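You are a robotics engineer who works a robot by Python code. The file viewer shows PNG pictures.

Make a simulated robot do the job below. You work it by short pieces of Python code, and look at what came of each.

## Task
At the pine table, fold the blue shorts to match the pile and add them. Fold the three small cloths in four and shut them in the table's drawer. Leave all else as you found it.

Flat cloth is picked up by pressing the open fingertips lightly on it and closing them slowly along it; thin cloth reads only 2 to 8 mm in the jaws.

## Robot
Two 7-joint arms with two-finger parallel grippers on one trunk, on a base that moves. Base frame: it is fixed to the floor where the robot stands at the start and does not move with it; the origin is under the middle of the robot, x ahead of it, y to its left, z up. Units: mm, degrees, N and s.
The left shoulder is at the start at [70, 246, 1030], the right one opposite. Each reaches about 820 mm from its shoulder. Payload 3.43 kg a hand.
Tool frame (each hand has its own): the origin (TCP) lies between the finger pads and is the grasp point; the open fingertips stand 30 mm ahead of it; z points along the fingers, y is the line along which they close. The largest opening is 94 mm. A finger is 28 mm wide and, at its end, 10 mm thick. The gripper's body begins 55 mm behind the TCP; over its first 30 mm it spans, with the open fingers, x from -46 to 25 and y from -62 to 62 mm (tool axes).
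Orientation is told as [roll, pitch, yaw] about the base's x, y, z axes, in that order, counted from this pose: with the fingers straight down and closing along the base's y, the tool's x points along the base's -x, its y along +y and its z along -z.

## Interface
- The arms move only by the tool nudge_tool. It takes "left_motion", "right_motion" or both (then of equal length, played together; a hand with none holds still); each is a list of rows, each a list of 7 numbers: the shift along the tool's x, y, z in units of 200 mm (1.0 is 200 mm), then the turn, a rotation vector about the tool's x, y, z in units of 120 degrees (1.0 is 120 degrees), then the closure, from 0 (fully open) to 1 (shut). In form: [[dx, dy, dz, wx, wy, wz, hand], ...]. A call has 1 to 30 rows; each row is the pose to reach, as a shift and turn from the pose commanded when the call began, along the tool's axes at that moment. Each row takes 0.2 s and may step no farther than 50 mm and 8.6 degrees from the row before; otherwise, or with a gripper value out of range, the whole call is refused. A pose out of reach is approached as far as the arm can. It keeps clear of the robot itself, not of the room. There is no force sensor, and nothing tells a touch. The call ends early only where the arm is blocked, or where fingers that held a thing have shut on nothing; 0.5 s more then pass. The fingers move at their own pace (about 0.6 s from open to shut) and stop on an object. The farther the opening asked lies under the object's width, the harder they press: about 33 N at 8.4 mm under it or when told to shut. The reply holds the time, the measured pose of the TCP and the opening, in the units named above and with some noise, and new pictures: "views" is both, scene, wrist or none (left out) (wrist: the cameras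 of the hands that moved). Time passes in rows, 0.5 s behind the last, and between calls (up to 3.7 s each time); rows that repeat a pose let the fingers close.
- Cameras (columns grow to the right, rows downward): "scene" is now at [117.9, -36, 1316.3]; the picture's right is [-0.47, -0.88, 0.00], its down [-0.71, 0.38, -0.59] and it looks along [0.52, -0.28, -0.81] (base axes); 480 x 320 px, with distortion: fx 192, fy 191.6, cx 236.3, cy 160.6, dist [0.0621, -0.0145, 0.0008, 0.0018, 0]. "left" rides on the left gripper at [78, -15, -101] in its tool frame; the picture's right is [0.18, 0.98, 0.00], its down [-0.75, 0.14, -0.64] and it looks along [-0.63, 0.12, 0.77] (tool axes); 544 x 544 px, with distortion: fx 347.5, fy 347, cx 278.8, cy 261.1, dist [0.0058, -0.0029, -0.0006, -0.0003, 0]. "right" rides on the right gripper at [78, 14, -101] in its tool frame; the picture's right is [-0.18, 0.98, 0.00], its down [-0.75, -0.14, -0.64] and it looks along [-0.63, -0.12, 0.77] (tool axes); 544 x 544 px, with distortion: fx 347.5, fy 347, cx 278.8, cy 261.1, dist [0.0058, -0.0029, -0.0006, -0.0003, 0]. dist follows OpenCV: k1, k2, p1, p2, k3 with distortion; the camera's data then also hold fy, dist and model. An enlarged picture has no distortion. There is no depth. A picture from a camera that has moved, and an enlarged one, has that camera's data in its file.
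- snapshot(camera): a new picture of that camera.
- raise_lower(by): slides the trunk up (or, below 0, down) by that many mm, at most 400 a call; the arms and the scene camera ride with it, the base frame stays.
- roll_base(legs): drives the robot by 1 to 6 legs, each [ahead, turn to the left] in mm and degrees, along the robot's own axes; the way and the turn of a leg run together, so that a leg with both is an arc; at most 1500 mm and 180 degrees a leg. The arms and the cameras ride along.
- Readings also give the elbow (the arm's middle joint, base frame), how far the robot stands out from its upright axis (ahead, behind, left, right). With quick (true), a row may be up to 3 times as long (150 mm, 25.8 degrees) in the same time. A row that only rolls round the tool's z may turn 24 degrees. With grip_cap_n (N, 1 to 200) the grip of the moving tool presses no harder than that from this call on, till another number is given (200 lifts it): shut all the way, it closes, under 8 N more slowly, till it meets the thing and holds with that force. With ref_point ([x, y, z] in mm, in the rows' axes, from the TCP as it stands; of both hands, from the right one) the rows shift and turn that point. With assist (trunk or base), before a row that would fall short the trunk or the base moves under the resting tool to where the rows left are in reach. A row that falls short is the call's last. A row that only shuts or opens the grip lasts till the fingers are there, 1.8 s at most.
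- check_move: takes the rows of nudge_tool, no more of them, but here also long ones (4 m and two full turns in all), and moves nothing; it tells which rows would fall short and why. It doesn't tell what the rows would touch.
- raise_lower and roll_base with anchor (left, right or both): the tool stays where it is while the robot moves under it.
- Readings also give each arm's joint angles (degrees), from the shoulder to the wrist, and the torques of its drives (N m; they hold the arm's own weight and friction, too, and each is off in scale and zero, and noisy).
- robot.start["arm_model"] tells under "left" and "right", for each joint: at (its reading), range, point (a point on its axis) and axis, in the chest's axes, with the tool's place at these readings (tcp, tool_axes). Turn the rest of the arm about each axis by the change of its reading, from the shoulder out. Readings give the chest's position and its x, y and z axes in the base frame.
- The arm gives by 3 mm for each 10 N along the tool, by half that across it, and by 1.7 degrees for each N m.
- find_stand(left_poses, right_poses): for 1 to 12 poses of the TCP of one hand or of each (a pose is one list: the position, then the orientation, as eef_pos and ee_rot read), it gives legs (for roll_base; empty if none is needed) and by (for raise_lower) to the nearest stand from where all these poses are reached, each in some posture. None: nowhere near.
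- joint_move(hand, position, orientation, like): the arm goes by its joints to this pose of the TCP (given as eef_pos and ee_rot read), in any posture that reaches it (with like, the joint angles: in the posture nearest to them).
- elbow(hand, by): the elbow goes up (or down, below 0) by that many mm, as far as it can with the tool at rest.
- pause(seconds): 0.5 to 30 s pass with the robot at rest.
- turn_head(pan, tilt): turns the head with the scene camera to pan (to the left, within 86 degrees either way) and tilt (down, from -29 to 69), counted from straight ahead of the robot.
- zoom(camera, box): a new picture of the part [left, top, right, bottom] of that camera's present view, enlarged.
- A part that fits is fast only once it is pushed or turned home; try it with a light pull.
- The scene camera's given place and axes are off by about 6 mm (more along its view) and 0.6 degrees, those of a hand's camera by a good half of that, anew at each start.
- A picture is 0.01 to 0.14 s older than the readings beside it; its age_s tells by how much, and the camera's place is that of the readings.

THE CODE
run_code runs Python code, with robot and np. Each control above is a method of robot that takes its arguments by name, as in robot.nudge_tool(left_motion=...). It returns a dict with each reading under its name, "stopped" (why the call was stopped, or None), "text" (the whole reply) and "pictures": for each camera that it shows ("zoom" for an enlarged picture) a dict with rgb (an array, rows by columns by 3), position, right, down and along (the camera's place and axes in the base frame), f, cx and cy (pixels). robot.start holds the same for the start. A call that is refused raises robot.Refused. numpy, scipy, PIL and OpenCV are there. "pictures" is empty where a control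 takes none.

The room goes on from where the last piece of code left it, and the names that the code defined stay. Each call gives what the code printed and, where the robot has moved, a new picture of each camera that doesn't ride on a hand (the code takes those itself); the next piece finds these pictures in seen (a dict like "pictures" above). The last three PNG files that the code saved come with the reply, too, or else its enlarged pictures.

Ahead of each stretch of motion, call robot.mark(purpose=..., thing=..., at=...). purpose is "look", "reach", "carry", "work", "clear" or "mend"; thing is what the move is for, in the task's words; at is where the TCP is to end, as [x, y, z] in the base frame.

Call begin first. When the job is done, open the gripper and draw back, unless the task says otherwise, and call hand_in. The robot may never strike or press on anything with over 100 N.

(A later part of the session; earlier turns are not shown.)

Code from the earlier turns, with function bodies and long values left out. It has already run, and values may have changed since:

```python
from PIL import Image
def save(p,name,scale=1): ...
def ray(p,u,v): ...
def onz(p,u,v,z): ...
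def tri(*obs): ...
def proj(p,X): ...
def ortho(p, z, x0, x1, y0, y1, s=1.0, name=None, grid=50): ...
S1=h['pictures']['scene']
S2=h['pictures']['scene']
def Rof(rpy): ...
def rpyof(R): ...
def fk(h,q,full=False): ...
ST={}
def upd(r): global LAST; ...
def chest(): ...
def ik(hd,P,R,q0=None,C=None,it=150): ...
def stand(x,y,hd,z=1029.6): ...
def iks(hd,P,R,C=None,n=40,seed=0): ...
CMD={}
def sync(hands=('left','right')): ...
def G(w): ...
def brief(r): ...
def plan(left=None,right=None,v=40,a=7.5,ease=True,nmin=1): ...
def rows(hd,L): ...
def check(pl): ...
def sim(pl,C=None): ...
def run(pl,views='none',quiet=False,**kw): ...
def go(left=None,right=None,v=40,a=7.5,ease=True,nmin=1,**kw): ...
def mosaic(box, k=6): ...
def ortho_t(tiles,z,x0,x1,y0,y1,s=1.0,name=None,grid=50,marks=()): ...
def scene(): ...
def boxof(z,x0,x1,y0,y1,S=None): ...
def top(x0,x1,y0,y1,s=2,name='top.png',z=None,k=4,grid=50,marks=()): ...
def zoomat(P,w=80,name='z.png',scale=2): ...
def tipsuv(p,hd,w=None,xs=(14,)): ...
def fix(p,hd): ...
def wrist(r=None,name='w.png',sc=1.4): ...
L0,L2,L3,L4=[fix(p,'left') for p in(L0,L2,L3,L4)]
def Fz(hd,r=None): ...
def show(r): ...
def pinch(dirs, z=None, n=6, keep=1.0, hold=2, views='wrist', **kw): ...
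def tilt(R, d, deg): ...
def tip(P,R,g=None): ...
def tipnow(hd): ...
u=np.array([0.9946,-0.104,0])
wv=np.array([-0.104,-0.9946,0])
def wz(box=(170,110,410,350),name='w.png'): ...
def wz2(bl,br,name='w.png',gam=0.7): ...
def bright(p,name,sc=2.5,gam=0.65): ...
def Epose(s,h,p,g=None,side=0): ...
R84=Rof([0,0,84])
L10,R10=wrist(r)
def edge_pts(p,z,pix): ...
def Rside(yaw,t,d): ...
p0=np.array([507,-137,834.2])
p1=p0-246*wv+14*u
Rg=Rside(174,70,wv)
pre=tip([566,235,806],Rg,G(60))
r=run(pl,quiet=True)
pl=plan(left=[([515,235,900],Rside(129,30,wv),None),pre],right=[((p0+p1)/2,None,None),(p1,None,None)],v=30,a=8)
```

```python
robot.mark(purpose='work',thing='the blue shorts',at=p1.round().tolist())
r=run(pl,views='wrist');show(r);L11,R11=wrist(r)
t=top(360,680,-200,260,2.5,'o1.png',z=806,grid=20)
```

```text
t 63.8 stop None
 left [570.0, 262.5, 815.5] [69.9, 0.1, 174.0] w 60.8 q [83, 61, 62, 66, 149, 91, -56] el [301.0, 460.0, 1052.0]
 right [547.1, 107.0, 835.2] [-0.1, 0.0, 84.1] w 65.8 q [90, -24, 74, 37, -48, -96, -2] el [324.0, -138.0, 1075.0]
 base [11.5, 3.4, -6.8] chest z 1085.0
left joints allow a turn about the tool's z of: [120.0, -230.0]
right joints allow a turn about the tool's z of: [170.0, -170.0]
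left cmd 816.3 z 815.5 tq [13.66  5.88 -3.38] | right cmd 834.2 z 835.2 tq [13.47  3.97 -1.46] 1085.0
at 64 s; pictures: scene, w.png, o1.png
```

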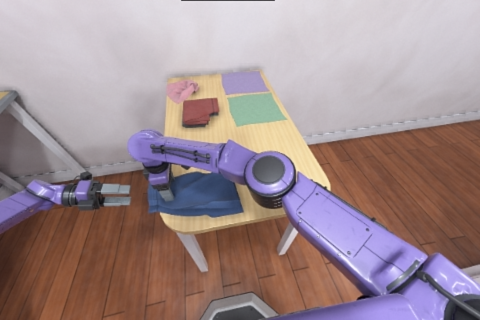

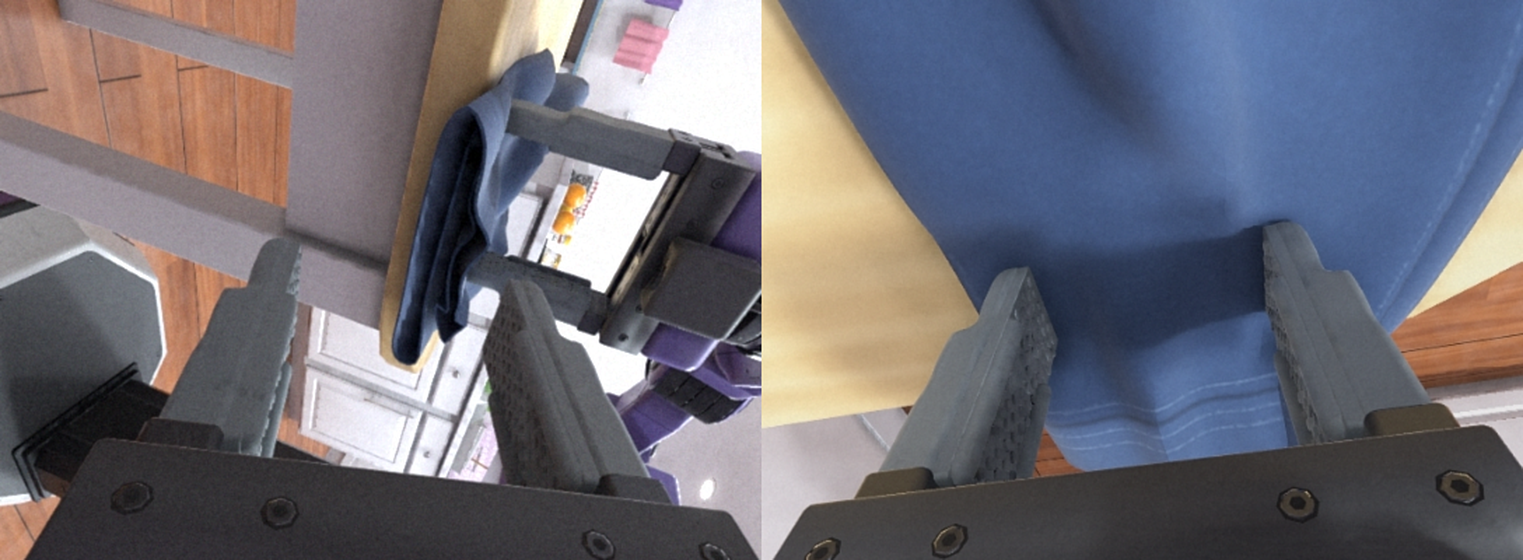

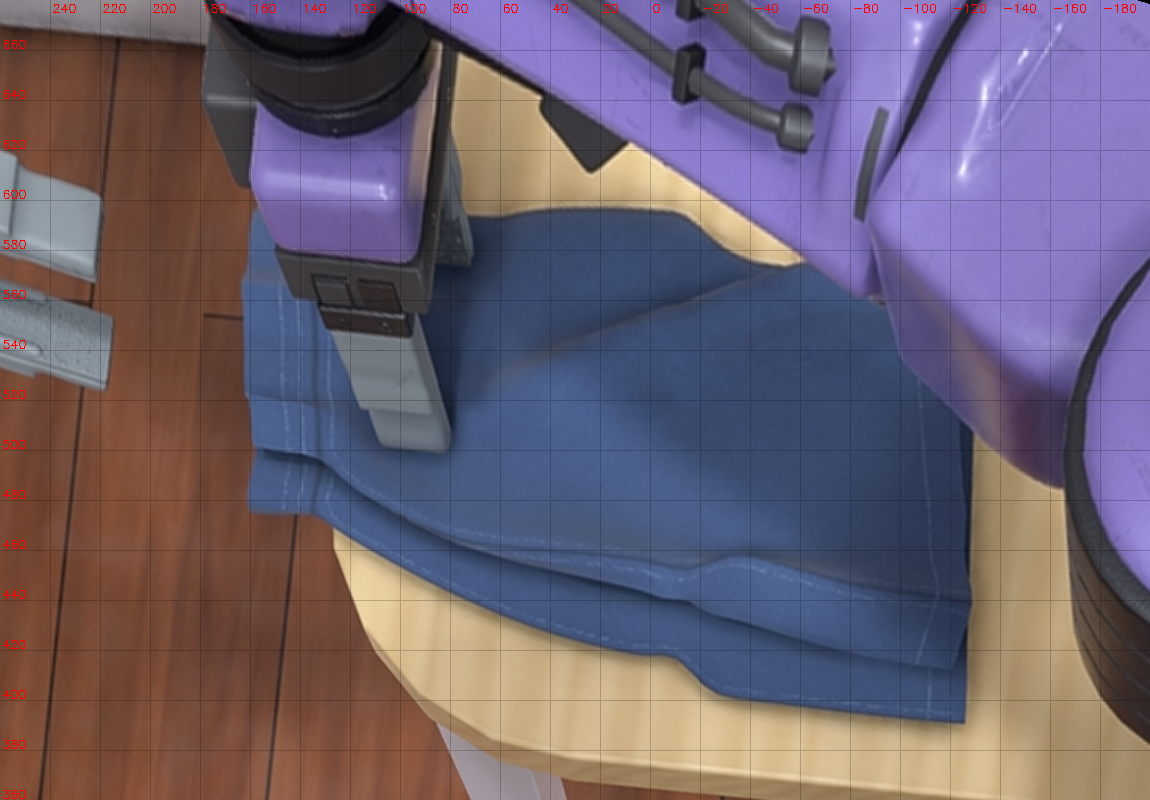

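```python
def onplane(p,a,b,P0,n):
    o,d=ray(p,a,b);n=np.array(n,float);return o+d*((np.array(P0)-o)@n)/(d@n)
for nm,(a,b) in dict(Abot=(405,365),up_corner=(445,338),crease_top=(470,108),mid_bot=(415,235),mid_top=(480,215)).items():
    print(nm,onplane(L11,a/1.4,b/1.4,[0,173,0],[0,1,0]).round())
for nm,(a,b) in dict(top=(490,20),bot=(440,20),bot2=(390,270)).items():
    print(nm,onplane(L11,a/1.4,b/1.4,[503,142,0],[0.104,0.9946,0]).round())
print('apron bottom',[onplane(L11,a/1.4,b/1.4,[503,142-k,0],[0.104,0.9946,0]).round() for k in (20,40) for a,b in[(294,20),(288,200)]])
P=wz2((230,40,450,260),(170,200,410,440))
```

```text
Abot [479. 173. 800.]
up_corner [506. 173. 816.]
crease_top [606. 173. 801.]
mid_bot [554. 173. 791.]
mid_top [571. 173. 815.]
top [624. 129. 793.]
bot [620. 130. 774.]
bot2 [510. 141. 774.]
apron bottom [array([603., 112., 700.]), array([518., 120., 702.]), array([599.,  92., 689.]), array([507., 102., 691.])]
at 64 s; pictures: w.png
```

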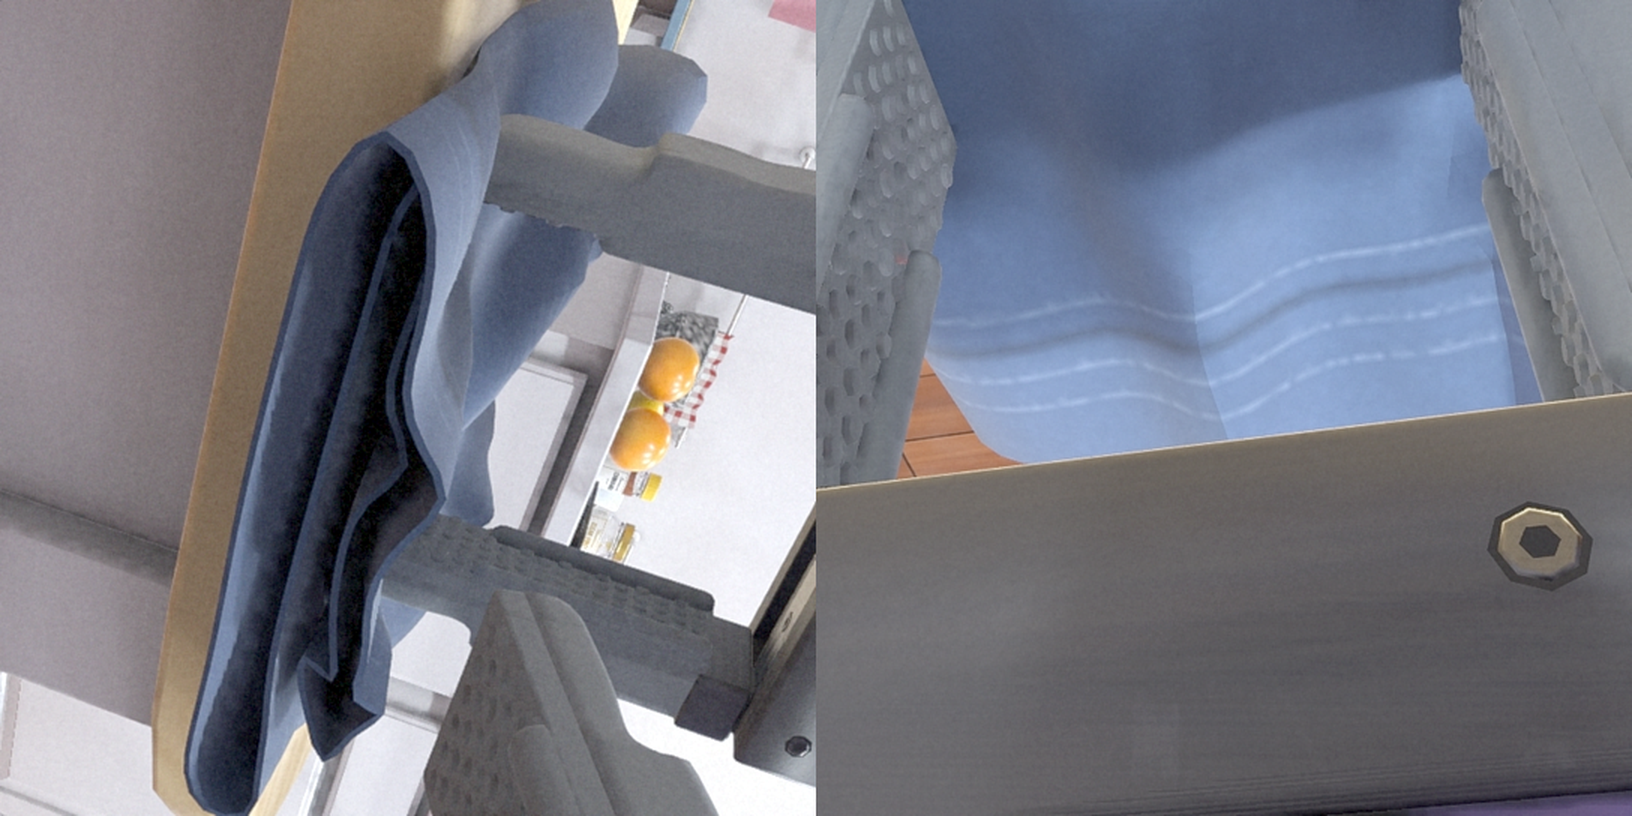

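```python
sync(['left'])
w2=np.array([-0.02,-1,0])/np.hypot(0.02,1)
Rg=Rside(179,70,w2)
pl=plan(left=[tip([556,222,806],Rg),tip([546,185,806],Rg),tip([543,144,805],Rg)],right=[([545,95,870],None,None),([510,-80,930],None,None),([470,-300,940],None,None)],v=45)
sim(pl);c=check(pl)
robot.mark(purpose='reach',thing='the blue shorts',at=[543,172,815])
r=run(pl,views='wrist');sync();L11,R11=wrist(r)
z=zoomat([540,120,810],80,None);bright(z,'z1.png',2)
```

```text
left end q [ 64.  66.  90.  87. 143.  66. -34.] worst 0.1 elbow [ 263.  474. 1022.] [ 280.  484. 1043.]
right end q [ 109.   58.   75.  107.  -46. -107.   -9.] worst 0.3 elbow [ 198. -496. 1088.] [ 341. -151. 1155.]
12 rows: every row is in reach
t 66.8 stop None
 left [544.6, 172.7, 814.9] [70.1, -0.4, 178.8] w 60.8 q [78, 65, 72, 87, 153, 65, -40] el [284.0, 473.0, 1046.0]
 right [471.7, -299.8, 939.0] [0.1, 0.2, 84.0] w 65.8 q [109, 57, 75, 106, -46, -107, -9] el [200.0, -496.0, 1137.0]
 base [11.5, 3.4, -6.8] chest z 1086.6
left joints allow a turn about the tool's z of: [140.0, -210.0]
right joints allow a turn about the tool's z of: [260.0, -200.0]
at 67 s; pictures: scene, w.png, z1.png
```

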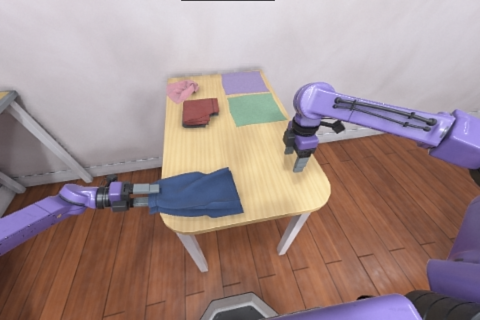

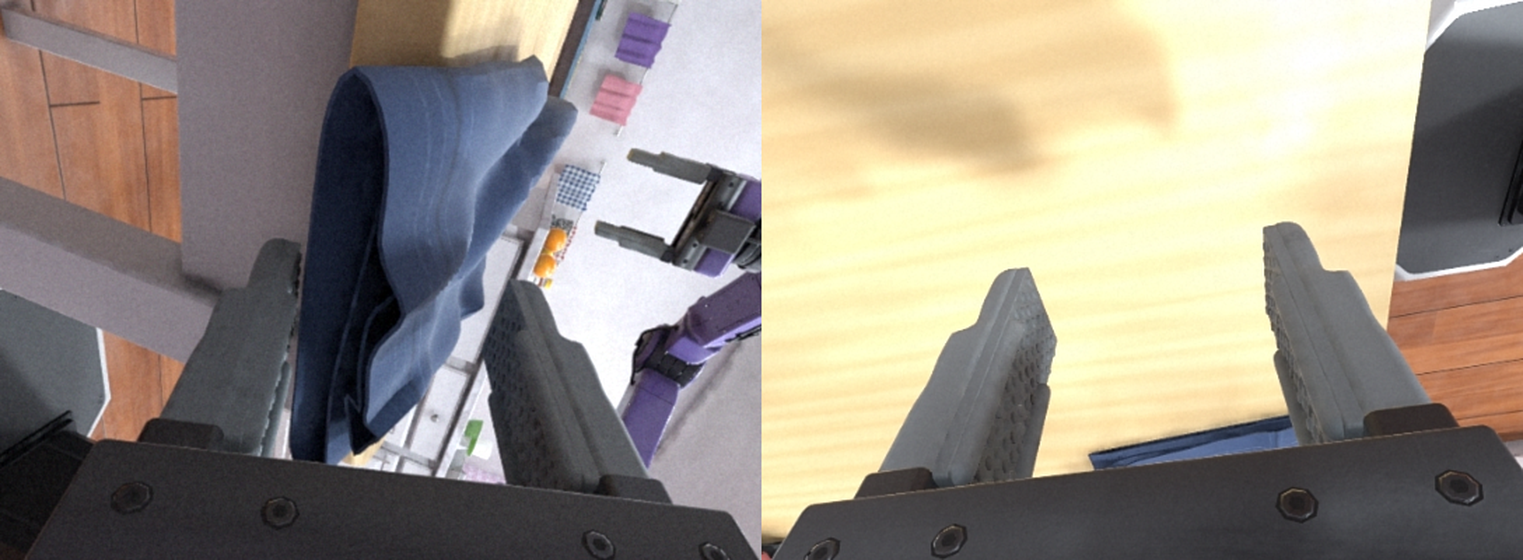

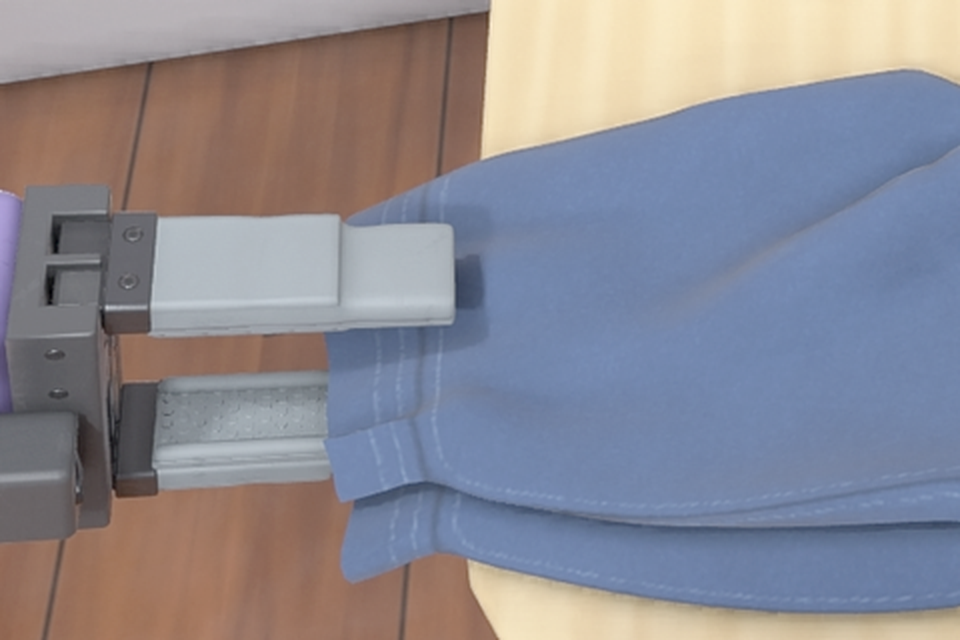

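```python
robot.mark(purpose='work',thing='the blue shorts',at=[537,-140,848])
P,R,g=CMD['left']
r=run({'left':[(P,R,G(w)) for w in(40,20,0,0,0)]},quiet=True);print(r['left_gripper_width'])
def fp(y,h,t,g=None): return tip([544+0.02*(y-144),y,806+h],Rside(179,t,w2),g)
pl=plan(left=[fp(136,35,62),fp(80,100,45),fp(2,122,25)],v=35,a=7);sim(pl);c=check(pl)
r=run(pl,views='wrist');L11,R11=wrist(r)
z=zoomat([520,-20,830],130,None);bright(z,'z1.png',2.5)
```

```text
6.5
left end q [112.  39.  69.  98. 101.  71.  36.] worst 0.2 elbow [ 272.  372. 1047.] [ 359.  483. 1169.]
8 rows: every row is in reach
t 71.0 stop None
 left [541.8, 15.1, 955.8] [25.0, 0.0, 179.2] w 6.5 q [119, 36, 60, 98, 110, 65, 35] el [353.0, 364.0, 1196.0]
 right [471.6, -299.8, 939.1] [0.1, 0.3, 84.0] w 65.8 q [109, 57, 75, 107, -46, -107, -9] el [200.0, -496.0, 1137.0]
 base [11.5, 3.4, -6.8] chest z 1086.6
left joints allow a turn about the tool's z of: [200.0, -160.0]
at 71 s; pictures: scene, w.png, z1.png
```

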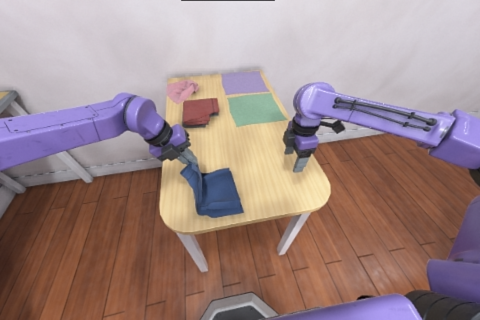

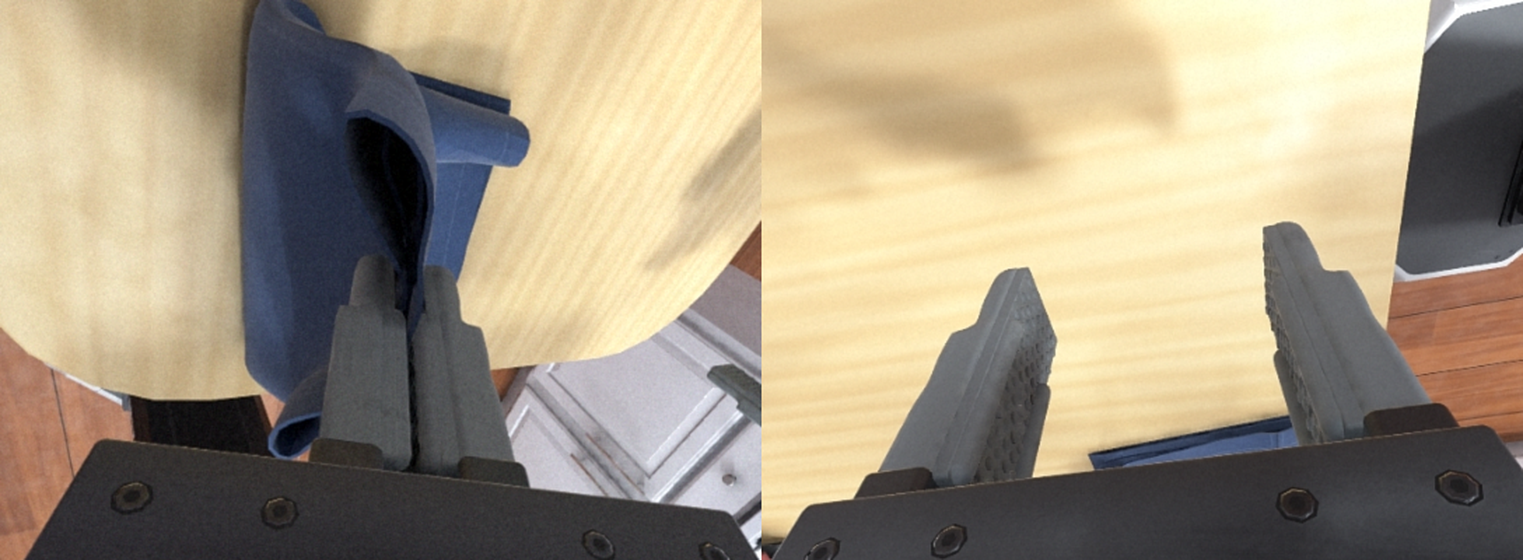

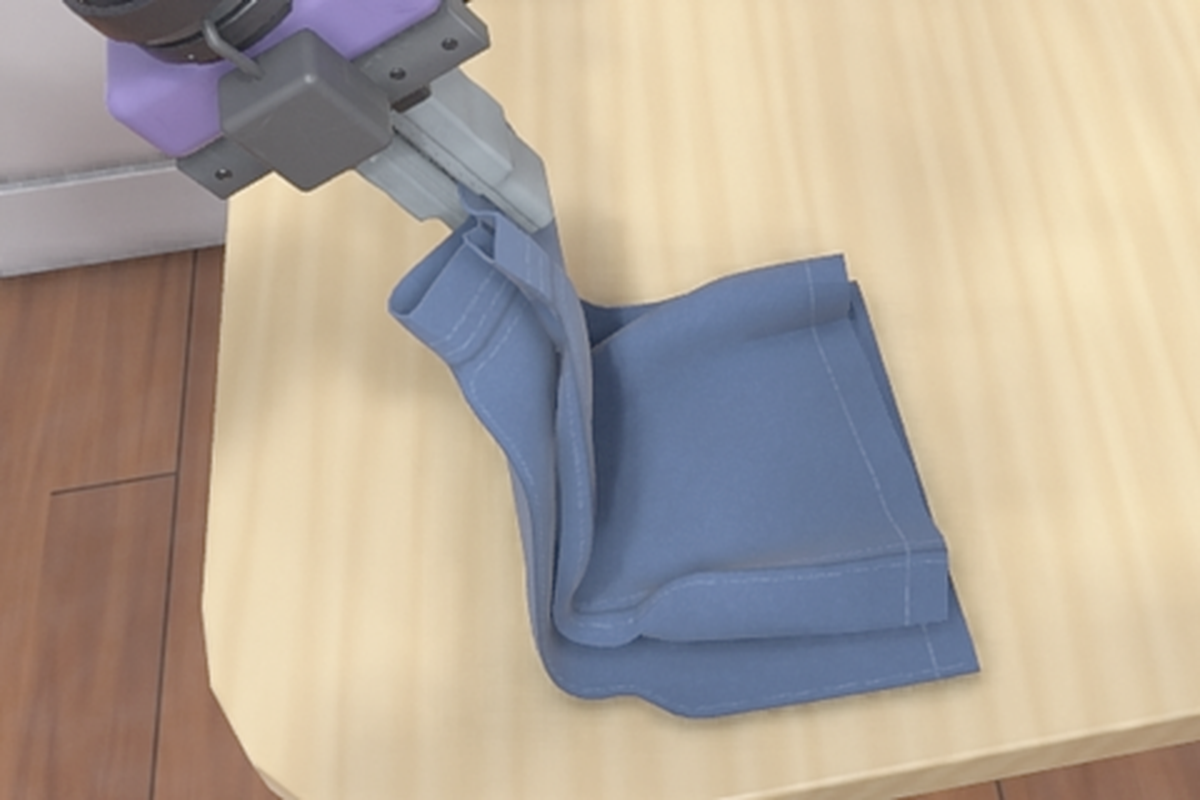

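```python
pl=plan(left=[fp(-65,98,5),fp(-114,56,-12),fp(-132,20,-24)],right=[([460,-360,940],None,None),([445,-420,940],None,None),([440,-440,940],None,None)],v=32,a=7);sim(pl);c=check(pl)
r=run(pl,views='wrist');L11,R11=wrist(r)
t=top(360,680,-240,120,2.5,'o1.png',z=815,grid=20)
```

```text
left end q [ 88. -23.  68.  18.  50. 126.   9.] worst 56.6 elbow [ 350.   73. 1065.] [ 373.  345. 1216.]
right end q [ 109.   76.   75.  104.  -47. -113.  -26.] worst 0.2 elbow [ 118. -531. 1113.] [ 195. -499. 1136.]
9 rows: left hand would fall short: row 9 (row 9: joint 2 at its end (1 is at the shoulder); short by 12.0 mm and 3.0 degrees; no clear posture reaches the last pose from here; it does with the base 100.0 mm ahead and 0.0 to the left; it does with the tool turned by [-11.0, -10.0, -4.0] degrees about the base axes; with assist the robot looks for a place from which the rows are in reach)
t 74.6 stop None
 left [537.9, -139.5, 864.1] [-20.9, 0.3, 179.0] w 6.5 q [87, -23, 83, 31, 37, 129, 13] el [348.0, 70.0, 1071.0]
 right [440.3, -440.6, 939.7] [0.0, 0.1, 84.0] w 65.8 q [109, 76, 76, 104, -47, -114, -26] el [118.0, -532.0, 1111.0]
 base [11.5, 3.4, -6.8] chest z 1086.6
left hand out of reach, approached as far as the arm can: row 9 (row 9: joint 2 at its end (1 is at the shoulder); short by 12.0 mm and 3.0 degrees)
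left joints allow a turn about the tool's z of: [190.0, -90.0]
right joints allow a turn about the tool's z of: [200.0, -150.0]
at 75 s; pictures: scene, w.png, o1.png
```

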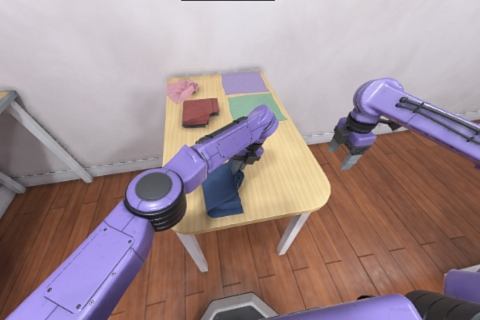

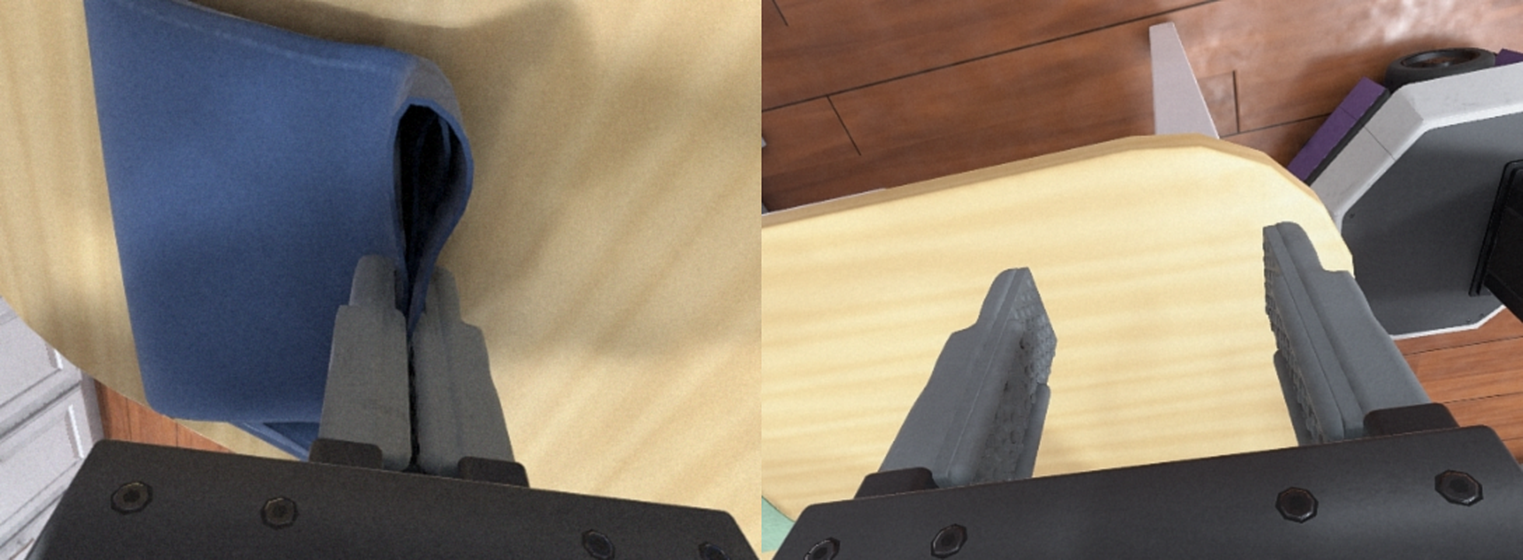

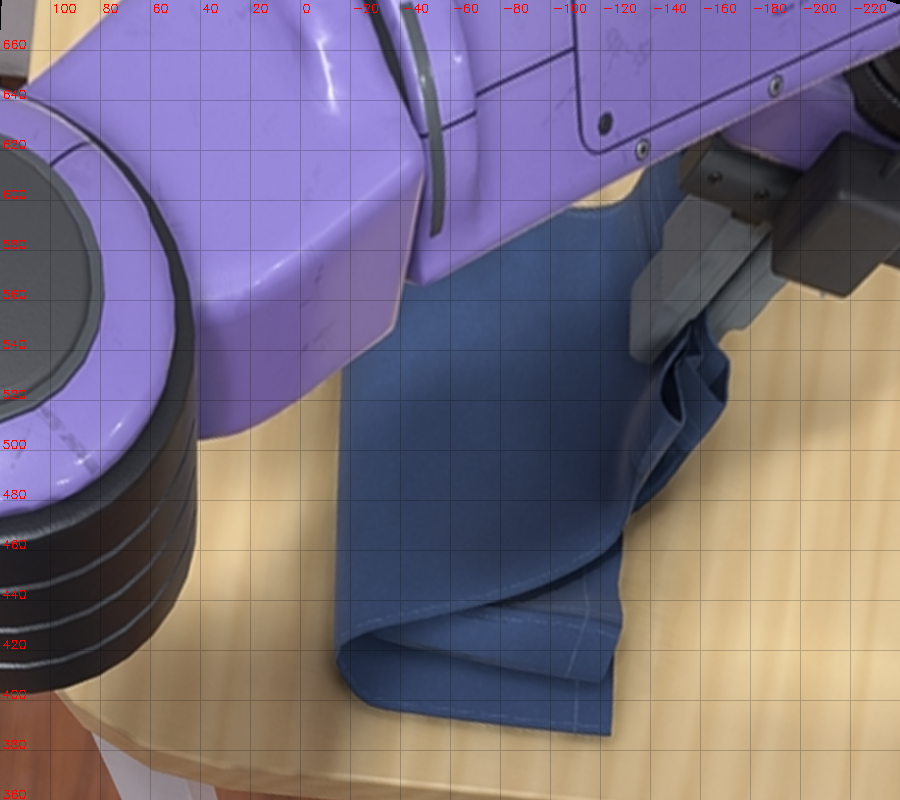

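```python
sync()
def ok(pl):
    r=robot.check_move(**{hd+'_motion':rows(hd,L[:30]) for hd,L in pl.items()})
    if 'every row is in reach' not in r['text']:
        print(r['text']);raise RuntimeError('not in reach')
robot.mark(purpose='clear',thing='the blue shorts',at=[535,-185,900])
pl=plan(left=[fp(-133,26,-17,G(26)),fp(-160,26,-9),fp(-185,36,-2),fp(-188,65,3)],v=16,a=5);sim(pl);ok(pl)
r=run(pl,views='wrist');sync();L11,R11=wrist(r)
t=top(360,680,-240,120,2.5,'o1.png',z=815,grid=20)
```

```text
left end q [ 84. -13. 101.  48.  42. 113.  28.] worst 0.2 elbow [ 355.   80. 1060.] [ 375.  116. 1069.]
t 76.4 stop None
 left [538.0, -186.1, 901.2] [3.1, 0.1, 179.1] w 25.5 q [85, -12, 101, 48, 42, 113, 28] el [376.0, 117.0, 1066.0]
 right [440.3, -440.5, 939.4] [0.1, 0.1, 84.0] w 65.8 q [109, 76, 76, 104, -48, -113, -26] el [118.0, -532.0, 1111.0]
 base [11.5, 3.4, -6.8] chest z 1086.6
left joints allow a turn about the tool's z of: [200.0, -160.0]
at 76 s; pictures: scene, w.png, o1.png
```

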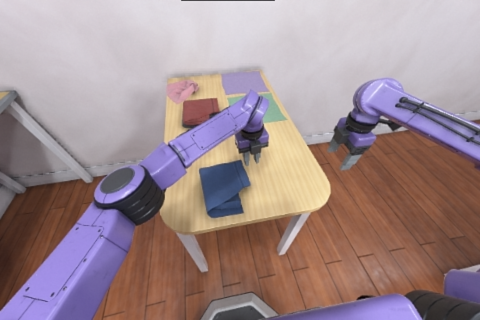

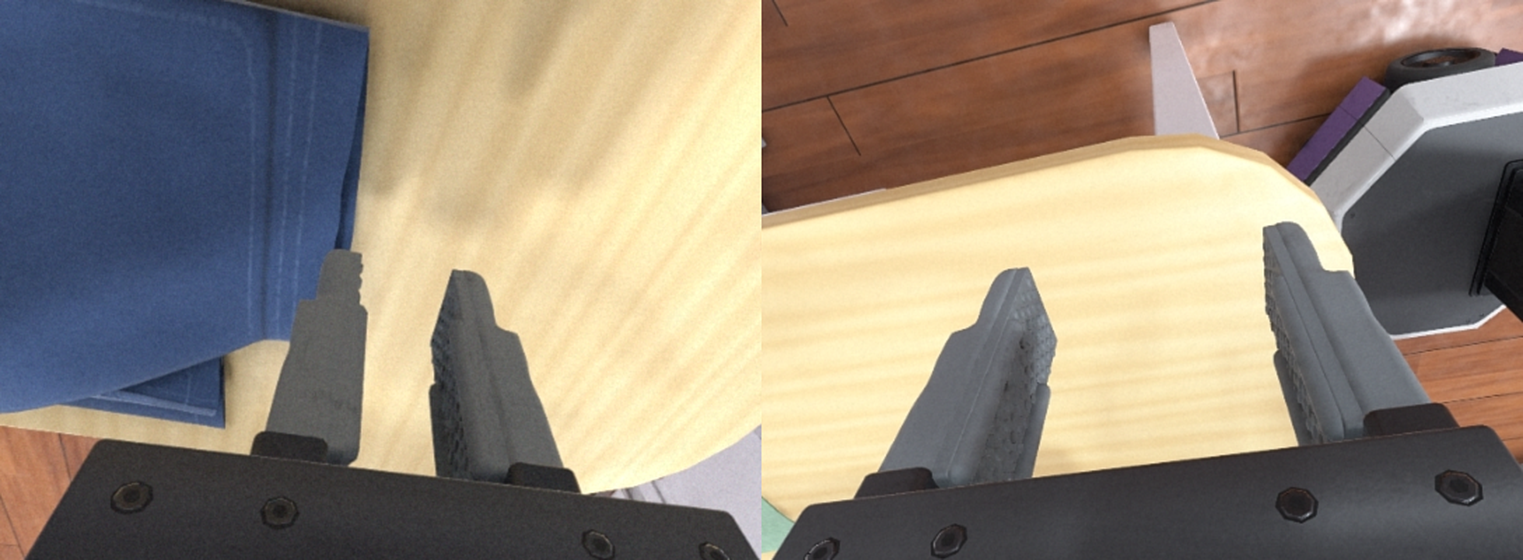

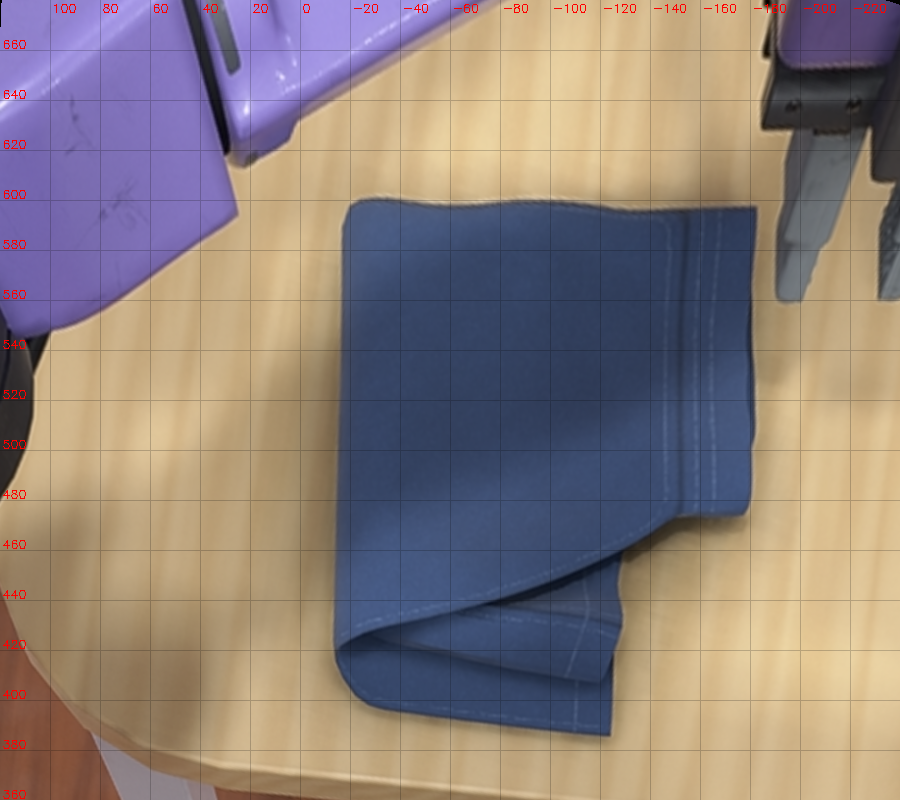

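```python
a=ortho_t([L11],815,380,640,-240,20,2.5,grid=20,name='o2.png')
R179=Rof([0,0,179])
q0=np.array([512,-80,837.5]);q1=np.array([562,99,837.5])
pl=plan(left=[([520,-105,880],R179,G(30)),([513,-82,858],None,None),(q0,None,None)],v=[35,25,12]);ok(pl)
robot.mark(purpose='reach',thing='the folded blue shorts',at=q0.tolist())
r=run(pl,views='wrist');show(r);L12,R12=wrist(r)
```

```text
t 78.2 stop None
 left [511.9, -80.5, 840.0] [0.1, -0.3, 179.1] w 28.6 q [76, 11, 98, 80, 38, 114, 36] el [396.0, 235.0, 1020.0]
 right [439.9, -440.6, 939.7] [0.0, 0.1, 84.0] w 65.8 q [109, 76, 76, 104, -47, -114, -26] el [118.0, -532.0, 1111.0]
 base [11.5, 3.4, -6.8] chest z 1085.9
left joints allow a turn about the tool's z of: [220.0, -190.0]
left cmd 837.5 z 840.0 tq [13.11  5.75 -0.52] | right cmd 939.4 z 939.7 tq [11.1   8.52 -0.98] 1085.9
at 79 s; pictures: scene, o2.png, w.png
```

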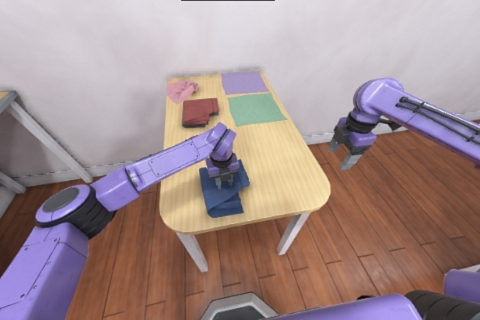

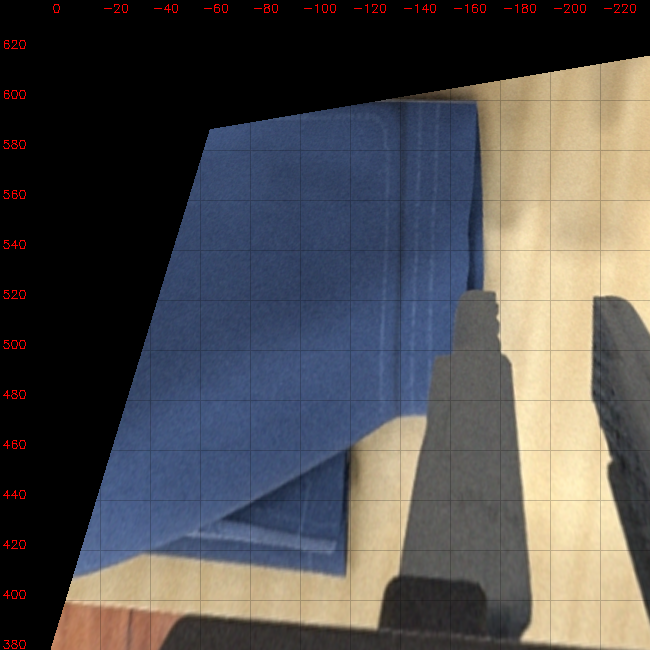

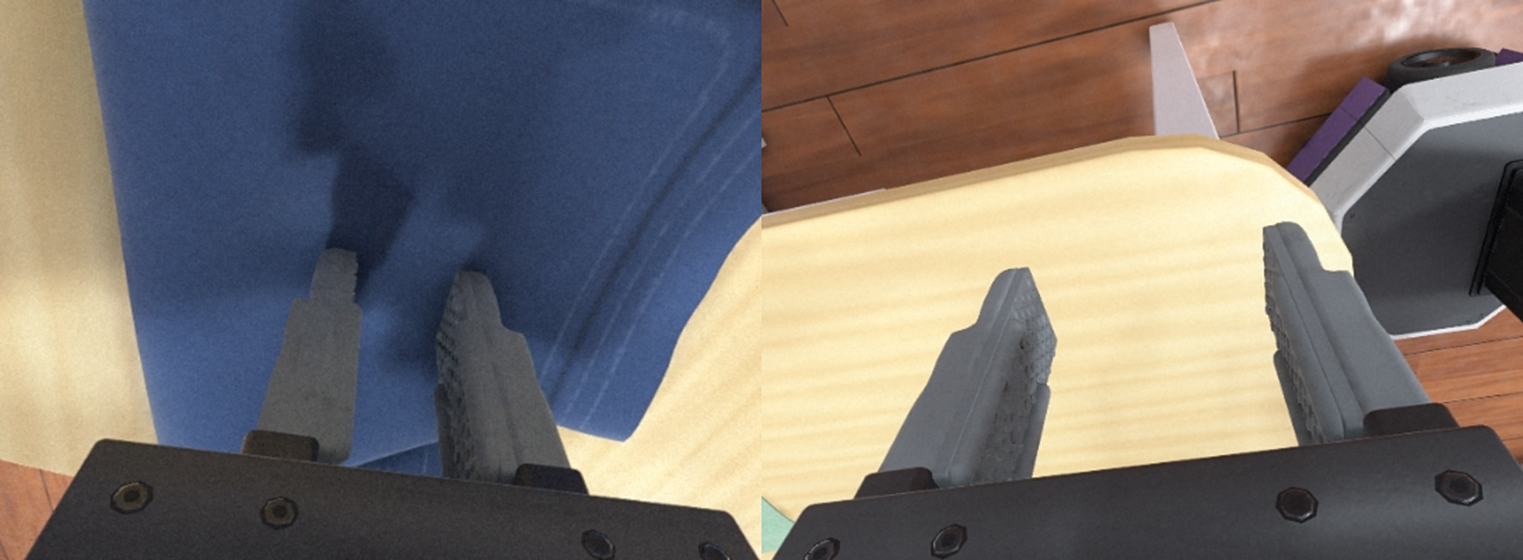

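```python
robot.mark(purpose='carry',thing='the folded blue shorts',at=[562,102,840])
pl=plan(left=[([518,-58,838.7],None,None),([562,102,838.7],Rof([0,0,175]),None)],v=30);ok(pl)
r=run(pl,quiet=True);show(r)
Rg=Rside(174,70,wv)
robot.mark(purpose='reach',thing='the folded blue shorts',at=[572,255,822])
pl=plan(left=[([562,106,875],Rside(174,5,wv),G(34)),tip([566,190,865],Rside(174,40,wv),G(55)),tip([569,228,812],Rg,G(70))],v=[25,45,45],a=8);sim(pl);ok(pl)
r=run(pl,views='wrist');sync();L12,R12=wrist(r)
t=top(400,720,-80,280,2.5,'o1.png',z=815,grid=20)
```

```text
left cmd 838.7 z 840.6 tq [14.42  5.97 -1.33] | right cmd 939.4 z 939.5 tq [11.38  9.15 -1.16] 1085.6
left end q [ 43.  59. 126.  67. 113.  98. -42.] worst 0.2 elbow [262. 378. 975.] [ 364.  476. 1040.]
t 83.6 stop None
 left [571.6, 256.2, 822.4] [70.1, -0.3, 174.0] w 68.4 q [46, 60, 121, 68, 116, 97, -42] el [270.0, 463.0, 982.0]
 right [440.3, -440.4, 939.5] [0.0, 0.1, 84.0] w 65.8 q [109, 76, 76, 104, -47, -114, -26] el [118.0, -532.0, 1111.0]
 base [11.5, 3.4, -6.8] chest z 1085.8
left joints allow a turn about the tool's z of: [130.0, -220.0]
at 84 s; pictures: scene, w.png, o1.png
```

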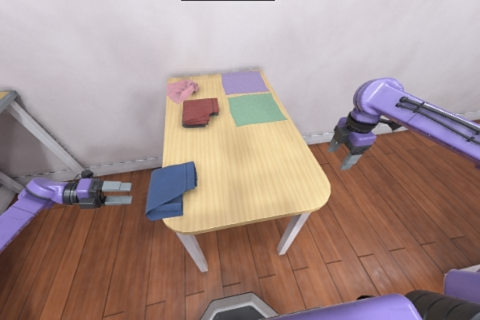

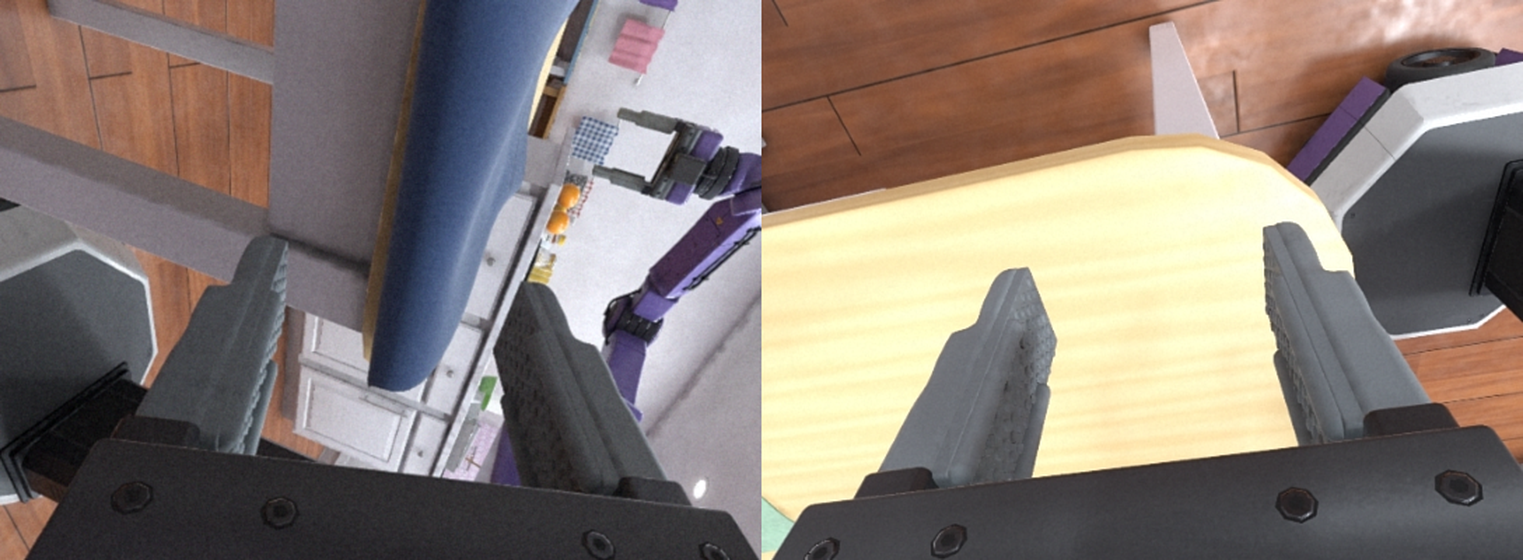

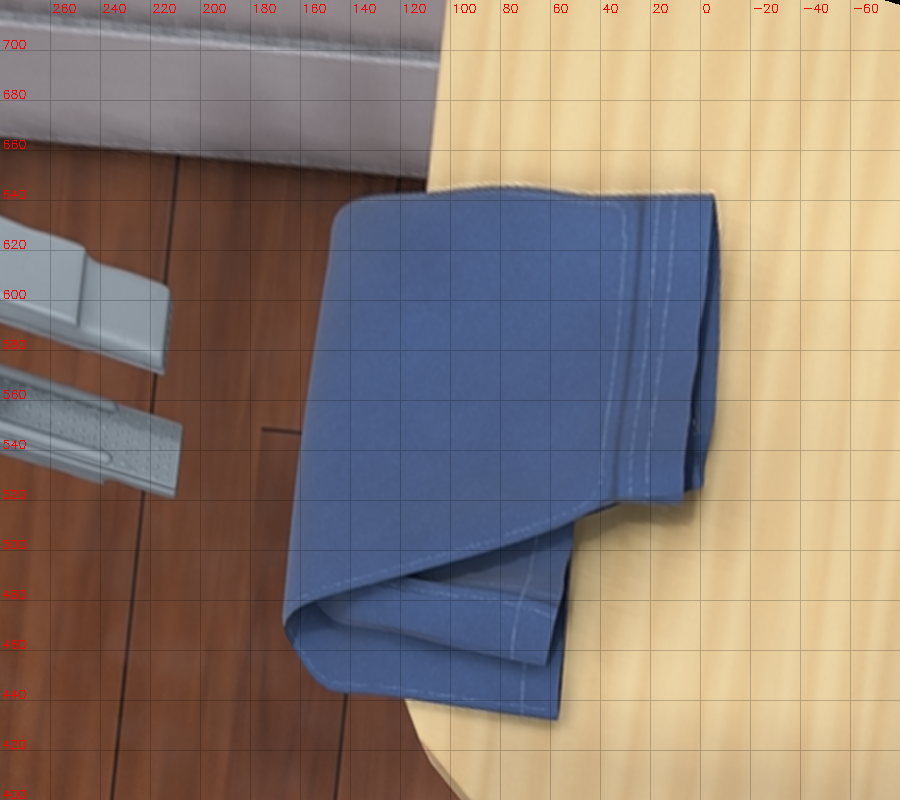

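```python
Rg=Rside(173.3,70,wv)
robot.mark(purpose='reach',thing='the folded blue shorts',at=[560,169,818])
pl=plan(left=[tip([561,185,810],Rg),tip([556,142,807],Rg)],v=28);ok(pl)
r=run(pl,views='wrist',quiet=True);La,_=wrist(r,'w0.png')
P,R,g=CMD['left']
r=run({'left':[(P,R,G(w)) for w in(48,26,0,0,0)]},quiet=True);print(r['left_gripper_width'])
robot.mark(purpose='carry',thing='the folded blue shorts',at=[555,150,985])
pl=plan(left=[tip([556,138,850],Rg),tip([552,120,975],Rg)],v=35);ok(pl)
r=run(pl,views='wrist');sync();L12,R12=wrist(r)
z=zoomat([550,80,900],110,None);bright(z,'z1.png',2.5)
```

```text
10.9
t 89.0 stop None
 left [554.6, 147.8, 984.8] [69.8, 0.7, 174.0] w 10.9 q [58, 65, 125, 94, 120, 81, -8] el [273.0, 475.0, 1023.0]
 right [440.4, -440.3, 939.5] [0.1, 0.1, 84.0] w 65.8 q [109, 76, 76, 104, -47, -114, -26] el [118.0, -532.0, 1111.0]
 base [11.5, 3.4, -6.8] chest z 1085.8
left joints allow a turn about the tool's z of: [160.0, -190.0]
at 91 s; pictures: scene, w0.png, w.png, z1.png
```

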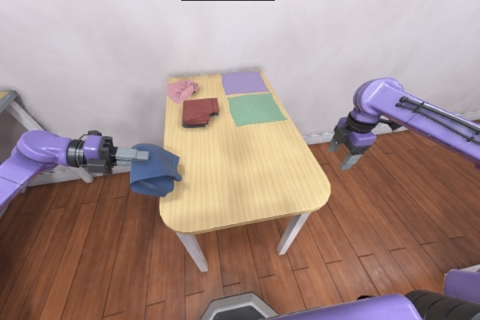

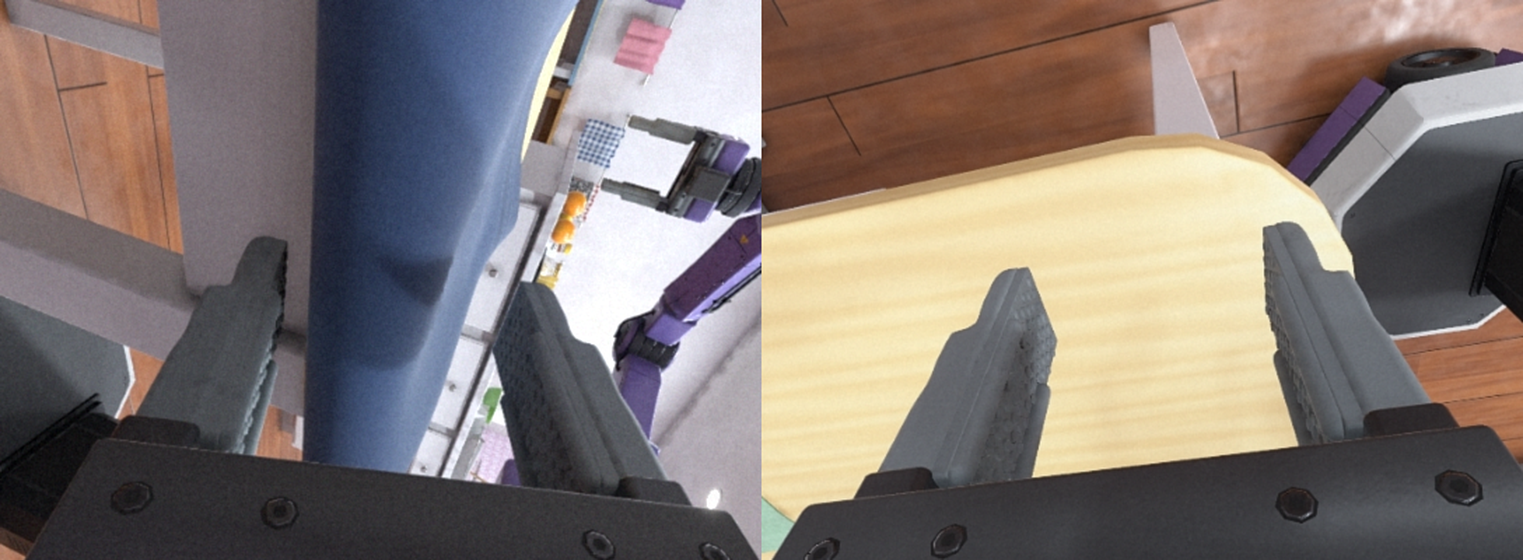

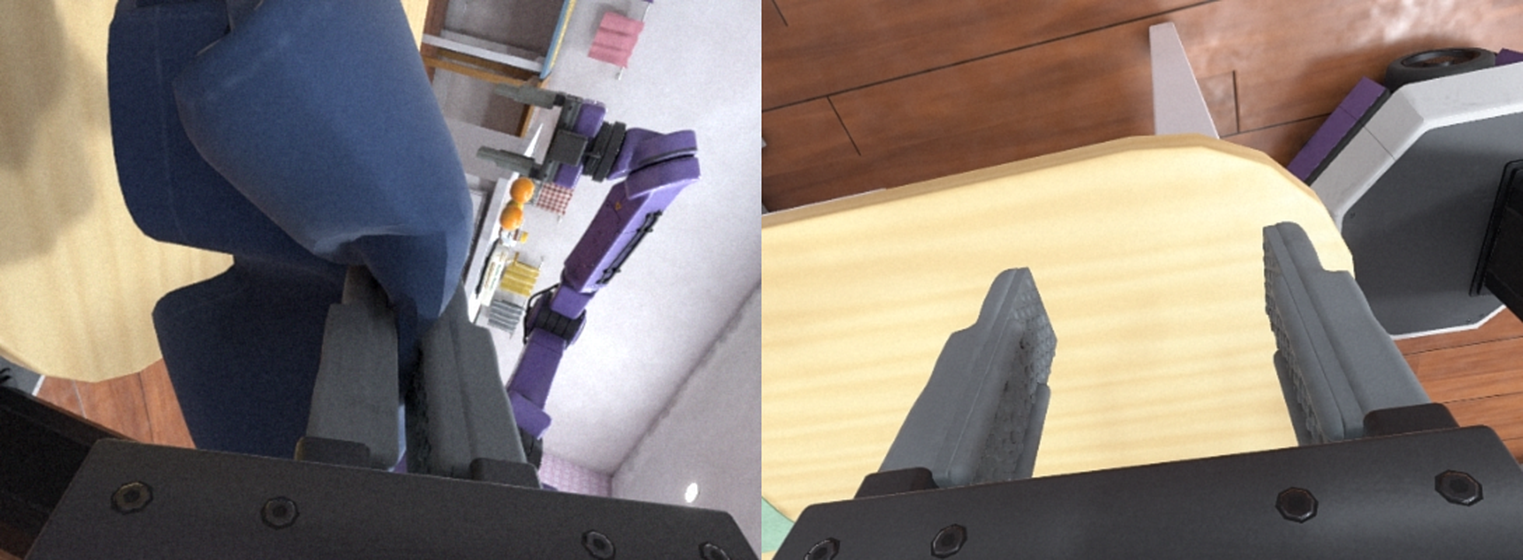

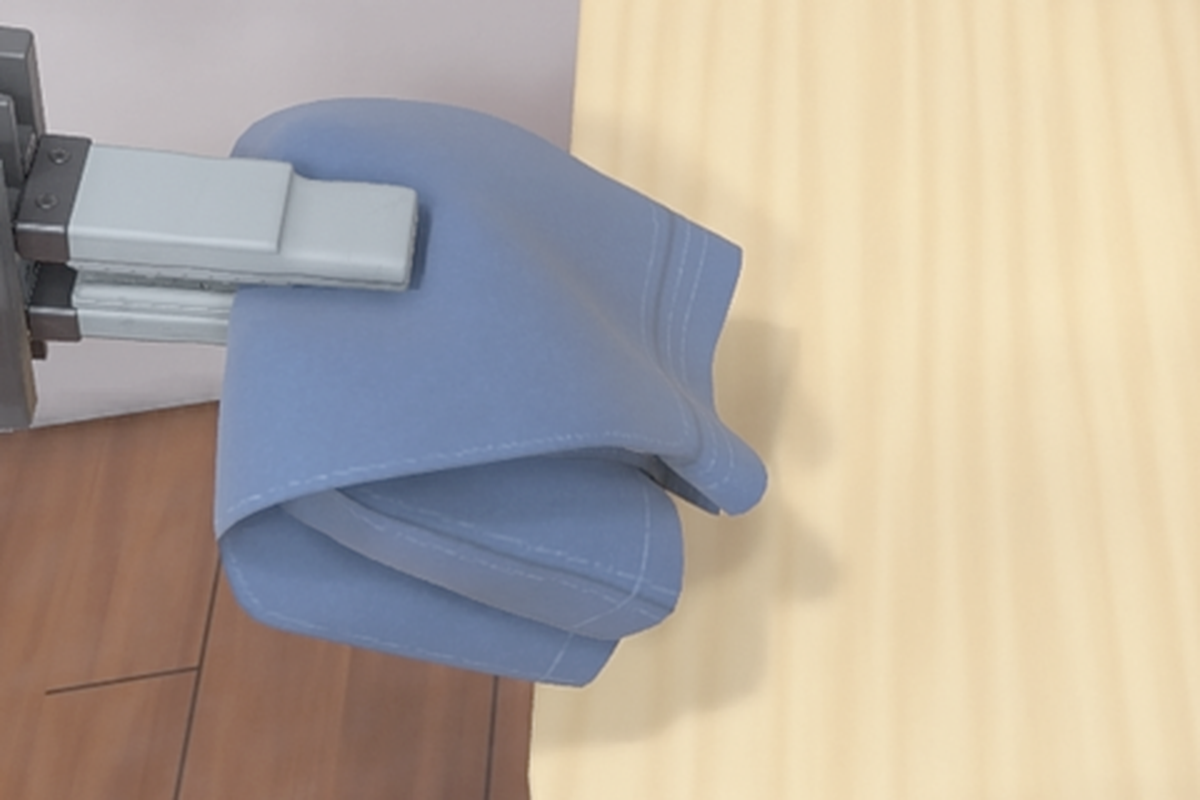

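```python
ims=[ortho_t([p],0,-1200,1500,-1500,1200,0.25,None,500) for p in (S2,S1)]
Image.fromarray(np.hstack(ims)).save('o1.png')
ims=[ortho_t([p],0,-1200,1500,-1500,1200,0.25,None,500) for p in (R12,L10)]
Image.fromarray(np.hstack(ims)).save('o2.png')
```

```text
at 91 s; pictures: o1.png, o2.png
```

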